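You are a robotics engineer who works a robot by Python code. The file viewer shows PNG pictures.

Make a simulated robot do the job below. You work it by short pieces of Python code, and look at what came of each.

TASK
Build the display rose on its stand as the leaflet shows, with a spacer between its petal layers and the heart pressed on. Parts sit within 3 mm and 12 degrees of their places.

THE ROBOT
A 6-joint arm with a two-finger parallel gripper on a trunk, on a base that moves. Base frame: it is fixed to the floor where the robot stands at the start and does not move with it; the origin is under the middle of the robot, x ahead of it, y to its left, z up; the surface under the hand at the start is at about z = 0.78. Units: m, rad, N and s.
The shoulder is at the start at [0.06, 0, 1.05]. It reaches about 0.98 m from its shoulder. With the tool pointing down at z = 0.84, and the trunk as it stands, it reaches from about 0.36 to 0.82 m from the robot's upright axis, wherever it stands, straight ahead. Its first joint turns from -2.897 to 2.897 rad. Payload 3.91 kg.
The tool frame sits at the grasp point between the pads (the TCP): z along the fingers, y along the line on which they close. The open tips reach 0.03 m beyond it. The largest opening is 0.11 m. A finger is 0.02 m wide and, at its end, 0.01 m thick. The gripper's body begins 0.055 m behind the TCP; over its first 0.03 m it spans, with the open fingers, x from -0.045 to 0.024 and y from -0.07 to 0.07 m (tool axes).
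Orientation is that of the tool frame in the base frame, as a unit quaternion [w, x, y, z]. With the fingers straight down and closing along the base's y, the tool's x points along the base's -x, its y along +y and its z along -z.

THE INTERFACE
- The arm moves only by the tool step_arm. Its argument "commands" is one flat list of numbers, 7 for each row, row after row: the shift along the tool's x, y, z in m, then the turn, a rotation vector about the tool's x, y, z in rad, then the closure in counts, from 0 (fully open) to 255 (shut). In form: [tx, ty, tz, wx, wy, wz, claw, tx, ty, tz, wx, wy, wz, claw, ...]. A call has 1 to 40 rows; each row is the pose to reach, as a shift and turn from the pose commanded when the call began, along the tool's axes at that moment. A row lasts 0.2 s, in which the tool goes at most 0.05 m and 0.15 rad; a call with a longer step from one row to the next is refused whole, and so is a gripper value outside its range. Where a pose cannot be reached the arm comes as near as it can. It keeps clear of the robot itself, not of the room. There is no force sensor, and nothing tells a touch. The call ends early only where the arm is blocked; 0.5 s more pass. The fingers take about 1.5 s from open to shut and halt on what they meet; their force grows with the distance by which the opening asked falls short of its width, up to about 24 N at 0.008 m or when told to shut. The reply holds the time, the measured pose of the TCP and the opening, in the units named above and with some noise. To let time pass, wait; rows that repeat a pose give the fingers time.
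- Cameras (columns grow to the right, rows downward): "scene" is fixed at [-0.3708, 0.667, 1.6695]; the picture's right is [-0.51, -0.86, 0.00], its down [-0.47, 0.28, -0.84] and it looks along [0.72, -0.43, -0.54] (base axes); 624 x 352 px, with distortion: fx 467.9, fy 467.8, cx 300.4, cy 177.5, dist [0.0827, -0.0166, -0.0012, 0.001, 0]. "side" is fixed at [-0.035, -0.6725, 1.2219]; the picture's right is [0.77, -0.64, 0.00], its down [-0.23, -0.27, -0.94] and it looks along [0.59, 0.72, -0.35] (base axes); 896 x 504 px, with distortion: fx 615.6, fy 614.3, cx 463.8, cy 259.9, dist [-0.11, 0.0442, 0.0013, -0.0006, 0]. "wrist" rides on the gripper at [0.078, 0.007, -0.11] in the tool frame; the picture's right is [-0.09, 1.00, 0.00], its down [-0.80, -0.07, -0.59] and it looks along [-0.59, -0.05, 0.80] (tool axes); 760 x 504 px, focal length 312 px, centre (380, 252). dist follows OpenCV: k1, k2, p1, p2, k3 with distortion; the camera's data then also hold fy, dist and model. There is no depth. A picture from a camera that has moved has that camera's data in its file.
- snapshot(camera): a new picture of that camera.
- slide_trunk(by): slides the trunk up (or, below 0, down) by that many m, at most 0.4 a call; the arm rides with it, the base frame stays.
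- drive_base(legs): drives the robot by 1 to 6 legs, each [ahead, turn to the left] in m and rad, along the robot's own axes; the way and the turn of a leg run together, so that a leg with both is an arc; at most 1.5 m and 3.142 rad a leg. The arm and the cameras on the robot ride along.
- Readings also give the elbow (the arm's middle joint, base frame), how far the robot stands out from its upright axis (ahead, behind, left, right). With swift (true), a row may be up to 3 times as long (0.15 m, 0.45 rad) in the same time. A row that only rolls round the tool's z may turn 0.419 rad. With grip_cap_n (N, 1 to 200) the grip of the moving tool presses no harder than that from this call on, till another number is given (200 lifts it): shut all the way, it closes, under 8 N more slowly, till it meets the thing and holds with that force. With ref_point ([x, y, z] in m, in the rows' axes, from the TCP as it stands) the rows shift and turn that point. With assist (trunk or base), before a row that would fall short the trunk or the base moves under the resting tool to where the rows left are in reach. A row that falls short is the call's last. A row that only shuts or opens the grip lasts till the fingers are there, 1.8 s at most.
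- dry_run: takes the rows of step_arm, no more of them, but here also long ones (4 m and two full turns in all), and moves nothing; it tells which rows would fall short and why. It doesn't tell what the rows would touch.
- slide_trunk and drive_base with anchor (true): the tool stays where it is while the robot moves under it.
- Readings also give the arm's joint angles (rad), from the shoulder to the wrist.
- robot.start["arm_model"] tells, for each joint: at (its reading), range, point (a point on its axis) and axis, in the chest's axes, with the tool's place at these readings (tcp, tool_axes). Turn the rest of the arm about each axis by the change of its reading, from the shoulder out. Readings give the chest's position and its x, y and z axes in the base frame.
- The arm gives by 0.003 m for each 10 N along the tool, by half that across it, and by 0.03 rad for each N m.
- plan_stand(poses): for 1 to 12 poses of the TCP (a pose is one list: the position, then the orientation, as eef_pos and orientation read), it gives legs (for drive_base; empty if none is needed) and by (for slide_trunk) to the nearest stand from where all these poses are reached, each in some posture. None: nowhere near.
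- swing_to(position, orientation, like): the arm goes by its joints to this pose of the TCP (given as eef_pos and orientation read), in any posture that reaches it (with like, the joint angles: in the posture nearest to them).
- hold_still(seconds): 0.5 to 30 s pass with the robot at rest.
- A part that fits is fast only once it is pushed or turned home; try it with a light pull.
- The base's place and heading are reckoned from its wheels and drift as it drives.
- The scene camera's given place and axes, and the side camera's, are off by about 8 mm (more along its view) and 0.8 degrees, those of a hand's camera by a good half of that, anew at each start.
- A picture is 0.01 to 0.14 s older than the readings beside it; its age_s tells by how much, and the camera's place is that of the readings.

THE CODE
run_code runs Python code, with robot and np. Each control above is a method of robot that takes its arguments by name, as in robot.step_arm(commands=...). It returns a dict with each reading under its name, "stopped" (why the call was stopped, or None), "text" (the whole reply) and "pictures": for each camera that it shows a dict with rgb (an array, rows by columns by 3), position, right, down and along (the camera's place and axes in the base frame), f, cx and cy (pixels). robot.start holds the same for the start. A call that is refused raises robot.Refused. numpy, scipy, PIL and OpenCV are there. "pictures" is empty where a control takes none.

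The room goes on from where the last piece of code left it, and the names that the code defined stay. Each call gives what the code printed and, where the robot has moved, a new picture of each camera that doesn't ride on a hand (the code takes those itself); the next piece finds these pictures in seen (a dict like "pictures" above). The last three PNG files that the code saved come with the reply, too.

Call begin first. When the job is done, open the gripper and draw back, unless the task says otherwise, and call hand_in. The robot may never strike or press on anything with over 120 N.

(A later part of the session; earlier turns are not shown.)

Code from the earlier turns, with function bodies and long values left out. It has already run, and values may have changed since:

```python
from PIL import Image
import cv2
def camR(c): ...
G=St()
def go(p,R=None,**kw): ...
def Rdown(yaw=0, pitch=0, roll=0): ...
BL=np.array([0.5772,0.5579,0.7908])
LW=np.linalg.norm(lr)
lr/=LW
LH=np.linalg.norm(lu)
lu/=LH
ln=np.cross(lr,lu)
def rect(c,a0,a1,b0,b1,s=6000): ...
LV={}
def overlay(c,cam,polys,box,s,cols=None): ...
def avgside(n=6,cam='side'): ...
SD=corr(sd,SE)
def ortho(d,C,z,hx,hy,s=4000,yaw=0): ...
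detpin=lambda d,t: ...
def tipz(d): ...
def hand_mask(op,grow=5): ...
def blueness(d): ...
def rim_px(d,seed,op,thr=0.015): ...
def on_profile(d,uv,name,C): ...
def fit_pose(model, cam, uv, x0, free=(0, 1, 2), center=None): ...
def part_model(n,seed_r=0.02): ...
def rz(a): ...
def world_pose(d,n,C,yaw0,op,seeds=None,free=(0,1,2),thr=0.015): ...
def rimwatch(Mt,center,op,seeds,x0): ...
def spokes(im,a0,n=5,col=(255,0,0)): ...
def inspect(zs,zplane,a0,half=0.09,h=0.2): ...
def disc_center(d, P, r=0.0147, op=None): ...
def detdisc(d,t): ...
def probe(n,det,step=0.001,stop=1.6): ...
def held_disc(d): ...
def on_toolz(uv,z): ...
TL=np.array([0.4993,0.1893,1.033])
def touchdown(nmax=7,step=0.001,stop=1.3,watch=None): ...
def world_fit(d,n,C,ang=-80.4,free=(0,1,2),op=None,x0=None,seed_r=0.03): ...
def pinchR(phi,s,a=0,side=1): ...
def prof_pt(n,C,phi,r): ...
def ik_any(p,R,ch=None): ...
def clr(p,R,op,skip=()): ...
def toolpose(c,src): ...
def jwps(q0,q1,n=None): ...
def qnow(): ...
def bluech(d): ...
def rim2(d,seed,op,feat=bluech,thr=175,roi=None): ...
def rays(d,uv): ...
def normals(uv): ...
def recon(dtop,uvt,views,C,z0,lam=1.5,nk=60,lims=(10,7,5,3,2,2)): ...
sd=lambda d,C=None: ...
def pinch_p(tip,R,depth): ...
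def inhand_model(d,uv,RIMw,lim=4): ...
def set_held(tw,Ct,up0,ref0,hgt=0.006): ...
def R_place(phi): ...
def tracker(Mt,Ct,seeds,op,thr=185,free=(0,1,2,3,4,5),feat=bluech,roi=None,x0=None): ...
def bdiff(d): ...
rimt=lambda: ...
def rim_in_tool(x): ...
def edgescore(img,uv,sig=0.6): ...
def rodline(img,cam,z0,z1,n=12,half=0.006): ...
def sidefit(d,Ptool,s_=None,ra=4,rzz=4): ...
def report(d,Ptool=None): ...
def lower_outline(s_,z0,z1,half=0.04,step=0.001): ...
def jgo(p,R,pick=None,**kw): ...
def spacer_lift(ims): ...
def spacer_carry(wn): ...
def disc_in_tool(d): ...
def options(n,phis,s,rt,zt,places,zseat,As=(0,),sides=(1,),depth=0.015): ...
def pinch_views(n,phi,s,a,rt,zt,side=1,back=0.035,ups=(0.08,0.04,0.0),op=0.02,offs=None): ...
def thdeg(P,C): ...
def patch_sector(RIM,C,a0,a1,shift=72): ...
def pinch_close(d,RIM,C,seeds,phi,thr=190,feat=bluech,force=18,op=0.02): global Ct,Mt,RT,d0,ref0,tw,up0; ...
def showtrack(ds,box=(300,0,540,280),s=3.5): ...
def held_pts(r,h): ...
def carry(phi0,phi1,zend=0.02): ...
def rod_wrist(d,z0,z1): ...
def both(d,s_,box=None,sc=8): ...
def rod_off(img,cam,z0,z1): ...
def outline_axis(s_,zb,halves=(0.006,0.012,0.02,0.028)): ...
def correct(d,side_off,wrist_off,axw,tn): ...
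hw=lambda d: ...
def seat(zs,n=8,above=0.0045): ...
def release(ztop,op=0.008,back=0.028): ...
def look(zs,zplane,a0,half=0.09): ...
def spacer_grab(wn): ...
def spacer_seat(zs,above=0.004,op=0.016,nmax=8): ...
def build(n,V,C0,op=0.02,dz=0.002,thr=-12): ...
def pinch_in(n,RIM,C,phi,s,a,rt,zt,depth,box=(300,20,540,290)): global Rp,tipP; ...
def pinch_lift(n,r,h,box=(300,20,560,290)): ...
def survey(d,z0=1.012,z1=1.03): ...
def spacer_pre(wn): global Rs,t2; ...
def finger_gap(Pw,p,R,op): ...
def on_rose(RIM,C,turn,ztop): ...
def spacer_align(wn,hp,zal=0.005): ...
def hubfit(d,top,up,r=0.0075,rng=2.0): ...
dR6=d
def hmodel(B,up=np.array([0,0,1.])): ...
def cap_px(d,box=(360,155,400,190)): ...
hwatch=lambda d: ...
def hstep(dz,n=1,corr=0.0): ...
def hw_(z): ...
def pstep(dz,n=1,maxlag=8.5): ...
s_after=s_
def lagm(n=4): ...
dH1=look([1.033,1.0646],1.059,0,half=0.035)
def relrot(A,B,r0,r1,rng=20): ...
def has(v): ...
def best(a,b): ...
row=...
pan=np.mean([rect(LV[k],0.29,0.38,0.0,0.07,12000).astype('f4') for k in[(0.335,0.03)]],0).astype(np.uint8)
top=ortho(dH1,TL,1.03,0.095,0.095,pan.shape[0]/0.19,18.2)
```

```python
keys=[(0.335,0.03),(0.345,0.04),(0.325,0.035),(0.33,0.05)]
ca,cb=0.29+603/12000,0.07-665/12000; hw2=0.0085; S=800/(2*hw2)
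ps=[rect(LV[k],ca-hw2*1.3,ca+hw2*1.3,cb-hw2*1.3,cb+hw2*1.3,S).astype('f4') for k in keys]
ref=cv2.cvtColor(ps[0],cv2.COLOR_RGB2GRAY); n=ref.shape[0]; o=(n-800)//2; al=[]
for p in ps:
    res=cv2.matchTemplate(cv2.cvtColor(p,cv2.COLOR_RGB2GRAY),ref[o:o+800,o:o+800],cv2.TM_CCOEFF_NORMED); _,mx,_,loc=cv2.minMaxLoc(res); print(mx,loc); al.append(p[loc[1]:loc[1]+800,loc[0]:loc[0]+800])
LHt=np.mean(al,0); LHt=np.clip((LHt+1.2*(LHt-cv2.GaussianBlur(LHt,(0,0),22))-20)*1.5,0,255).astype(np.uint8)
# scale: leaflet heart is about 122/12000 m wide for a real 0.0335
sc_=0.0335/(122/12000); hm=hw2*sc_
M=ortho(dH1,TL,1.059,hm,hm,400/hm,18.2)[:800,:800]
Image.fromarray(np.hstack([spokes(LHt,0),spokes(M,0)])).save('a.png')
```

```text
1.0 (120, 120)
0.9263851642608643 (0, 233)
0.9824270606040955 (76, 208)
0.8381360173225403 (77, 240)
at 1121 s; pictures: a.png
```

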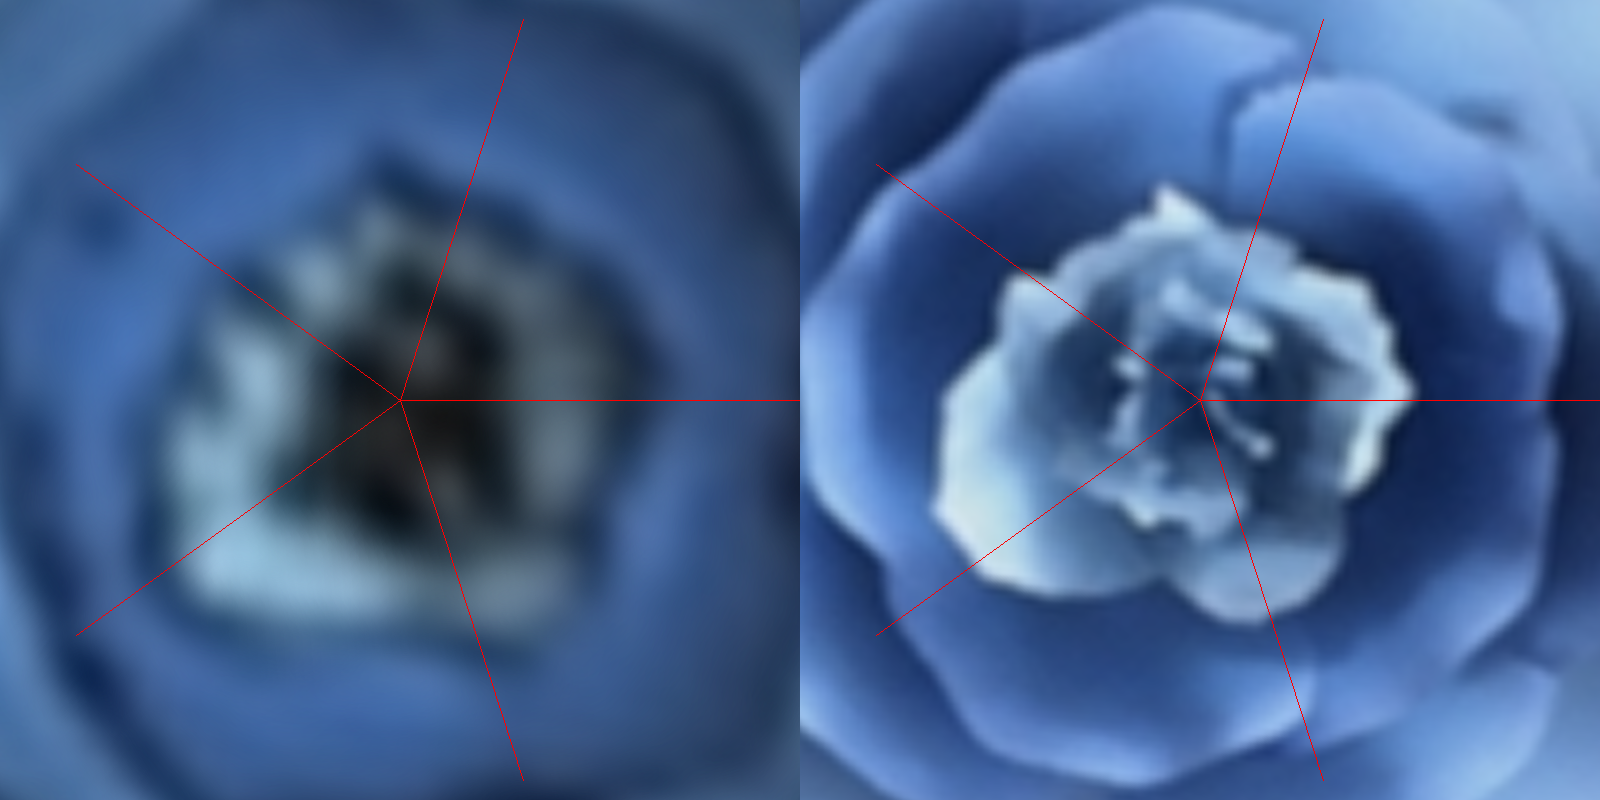

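```python
for nm,z,r0,r1 in[('P6',1.052,0.021,0.028),('P5',1.045,0.029,0.038),('P4',1.036,0.039,0.047),('P3',1.025,0.049,0.058),('P2',1.008,0.060,0.070),('P1',0.988,0.072,0.084)]:
    S=4200; A=ortho(dR6,TL,z,0.095,0.095,S,18.2); B=ortho(dH1,TL,z,0.095,0.095,S,18.2); print(nm,relrot(A,B,r0*S,r1*S,rng=12))
go(G.p+[-0.03,-0.01,0.05],v=0.02,hold=1,quiet=True)
Rf=Rdown(0,0); jgo(np.array([0.45,-0.08,1.15]),Rf,quiet=True)
r=robot.hold_still(seconds=3); print(r['opening'],r['eef_pos'])
sF=avgside(6); scF=avgside(4,'scene')
Image.fromarray(np.hstack([overlay(s_after,SD,[TL],(328,105,448,315),5),overlay(sF,SD,[TL],(328,105,448,315),5),cv2.resize(scF['rgb'][145:275,240:330],None,fx=1050/130,fy=1050/130,interpolation=cv2.INTER_CUBIC)])).save('a.png')
```

```text
P6 (0.794, np.float64(-3.0), 0, 0)
P5 (0.965, np.float64(-1.5), 1, 0)
P4 (0.977, np.float64(-1.0), 2, 0)
P3 (0.978, np.float64(-0.5), 1, 0)
P2 (0.99, np.float64(-0.5), 0, 0)
P1 (0.979, np.float64(-0.5), 1, -1)
0.1098 [0.4541, -0.0793, 1.1503]
at 1127 s; pictures: scene, side, a.png
```

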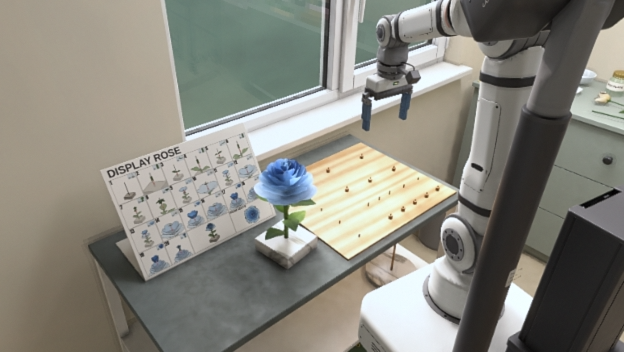

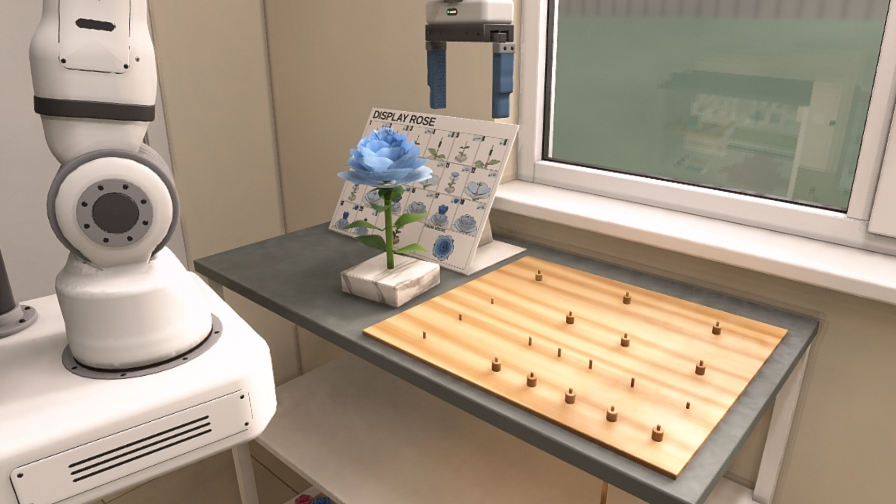

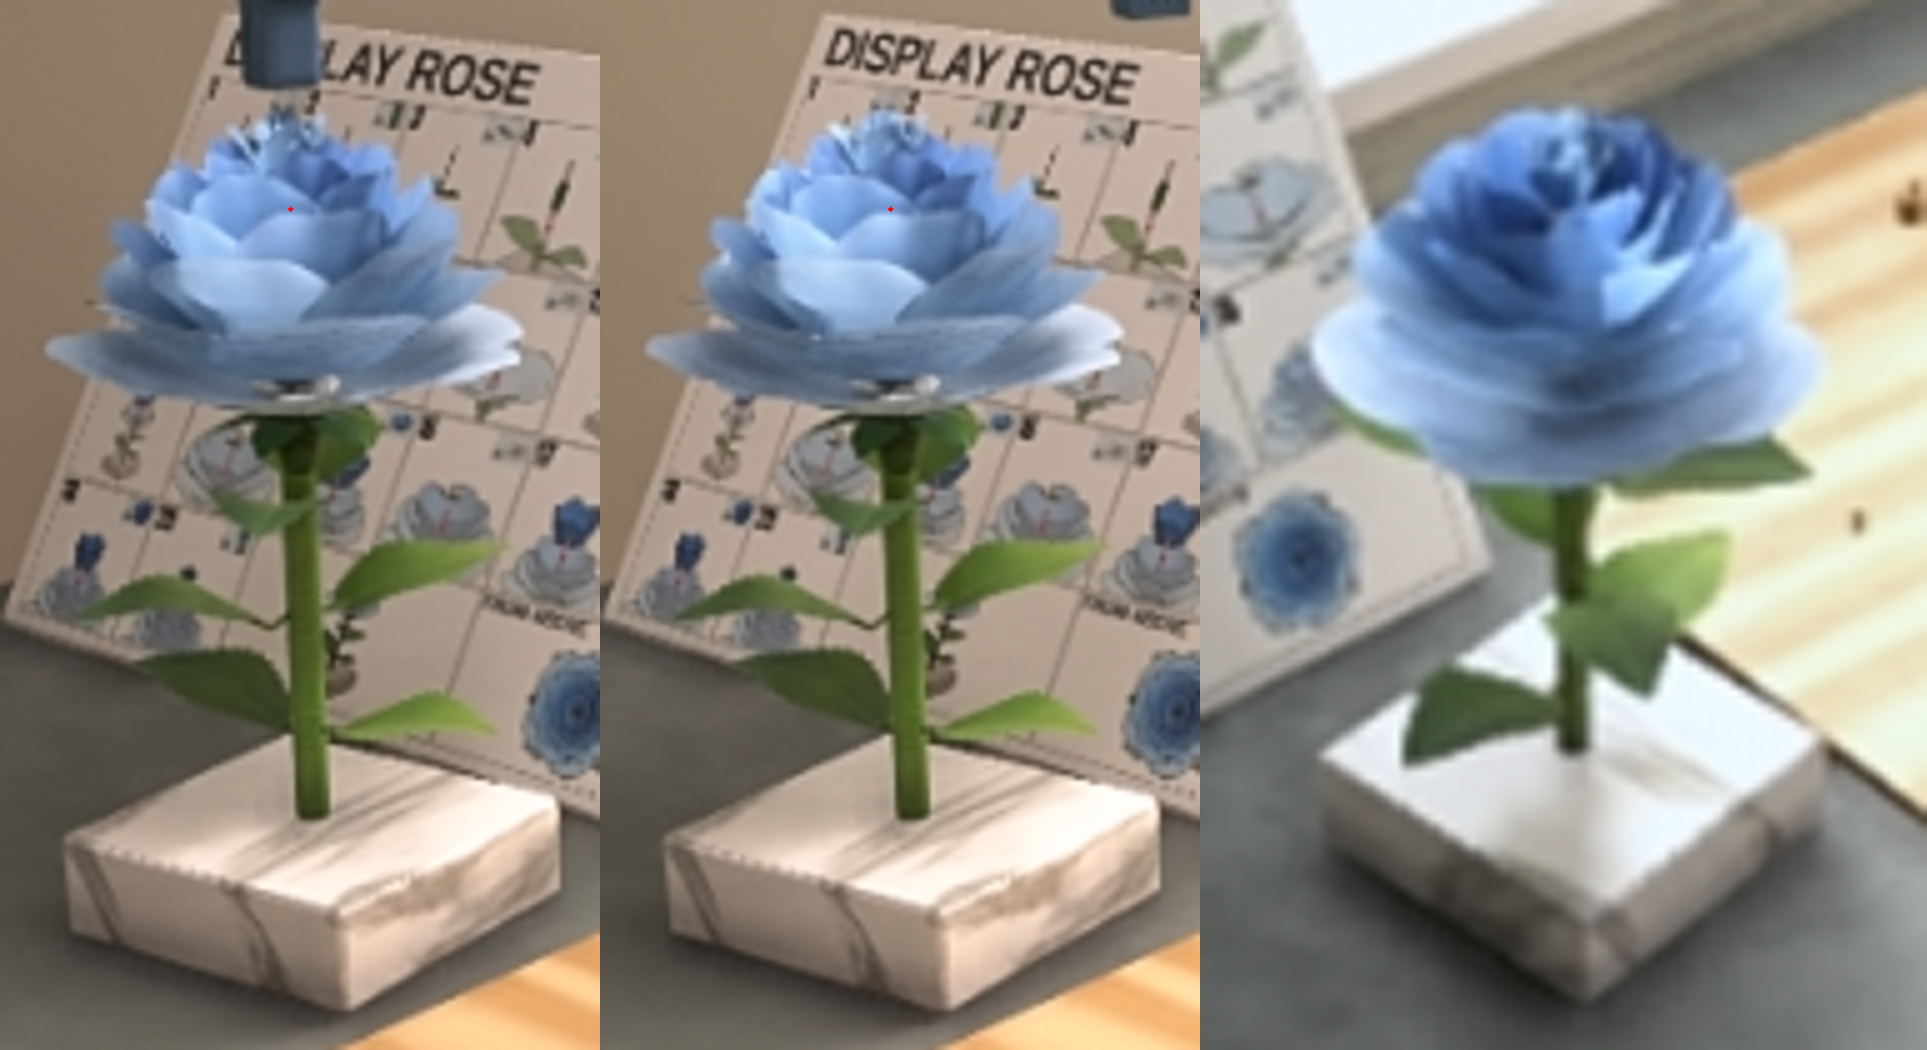

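Request:
hand_in()

```text
Handed in.
```

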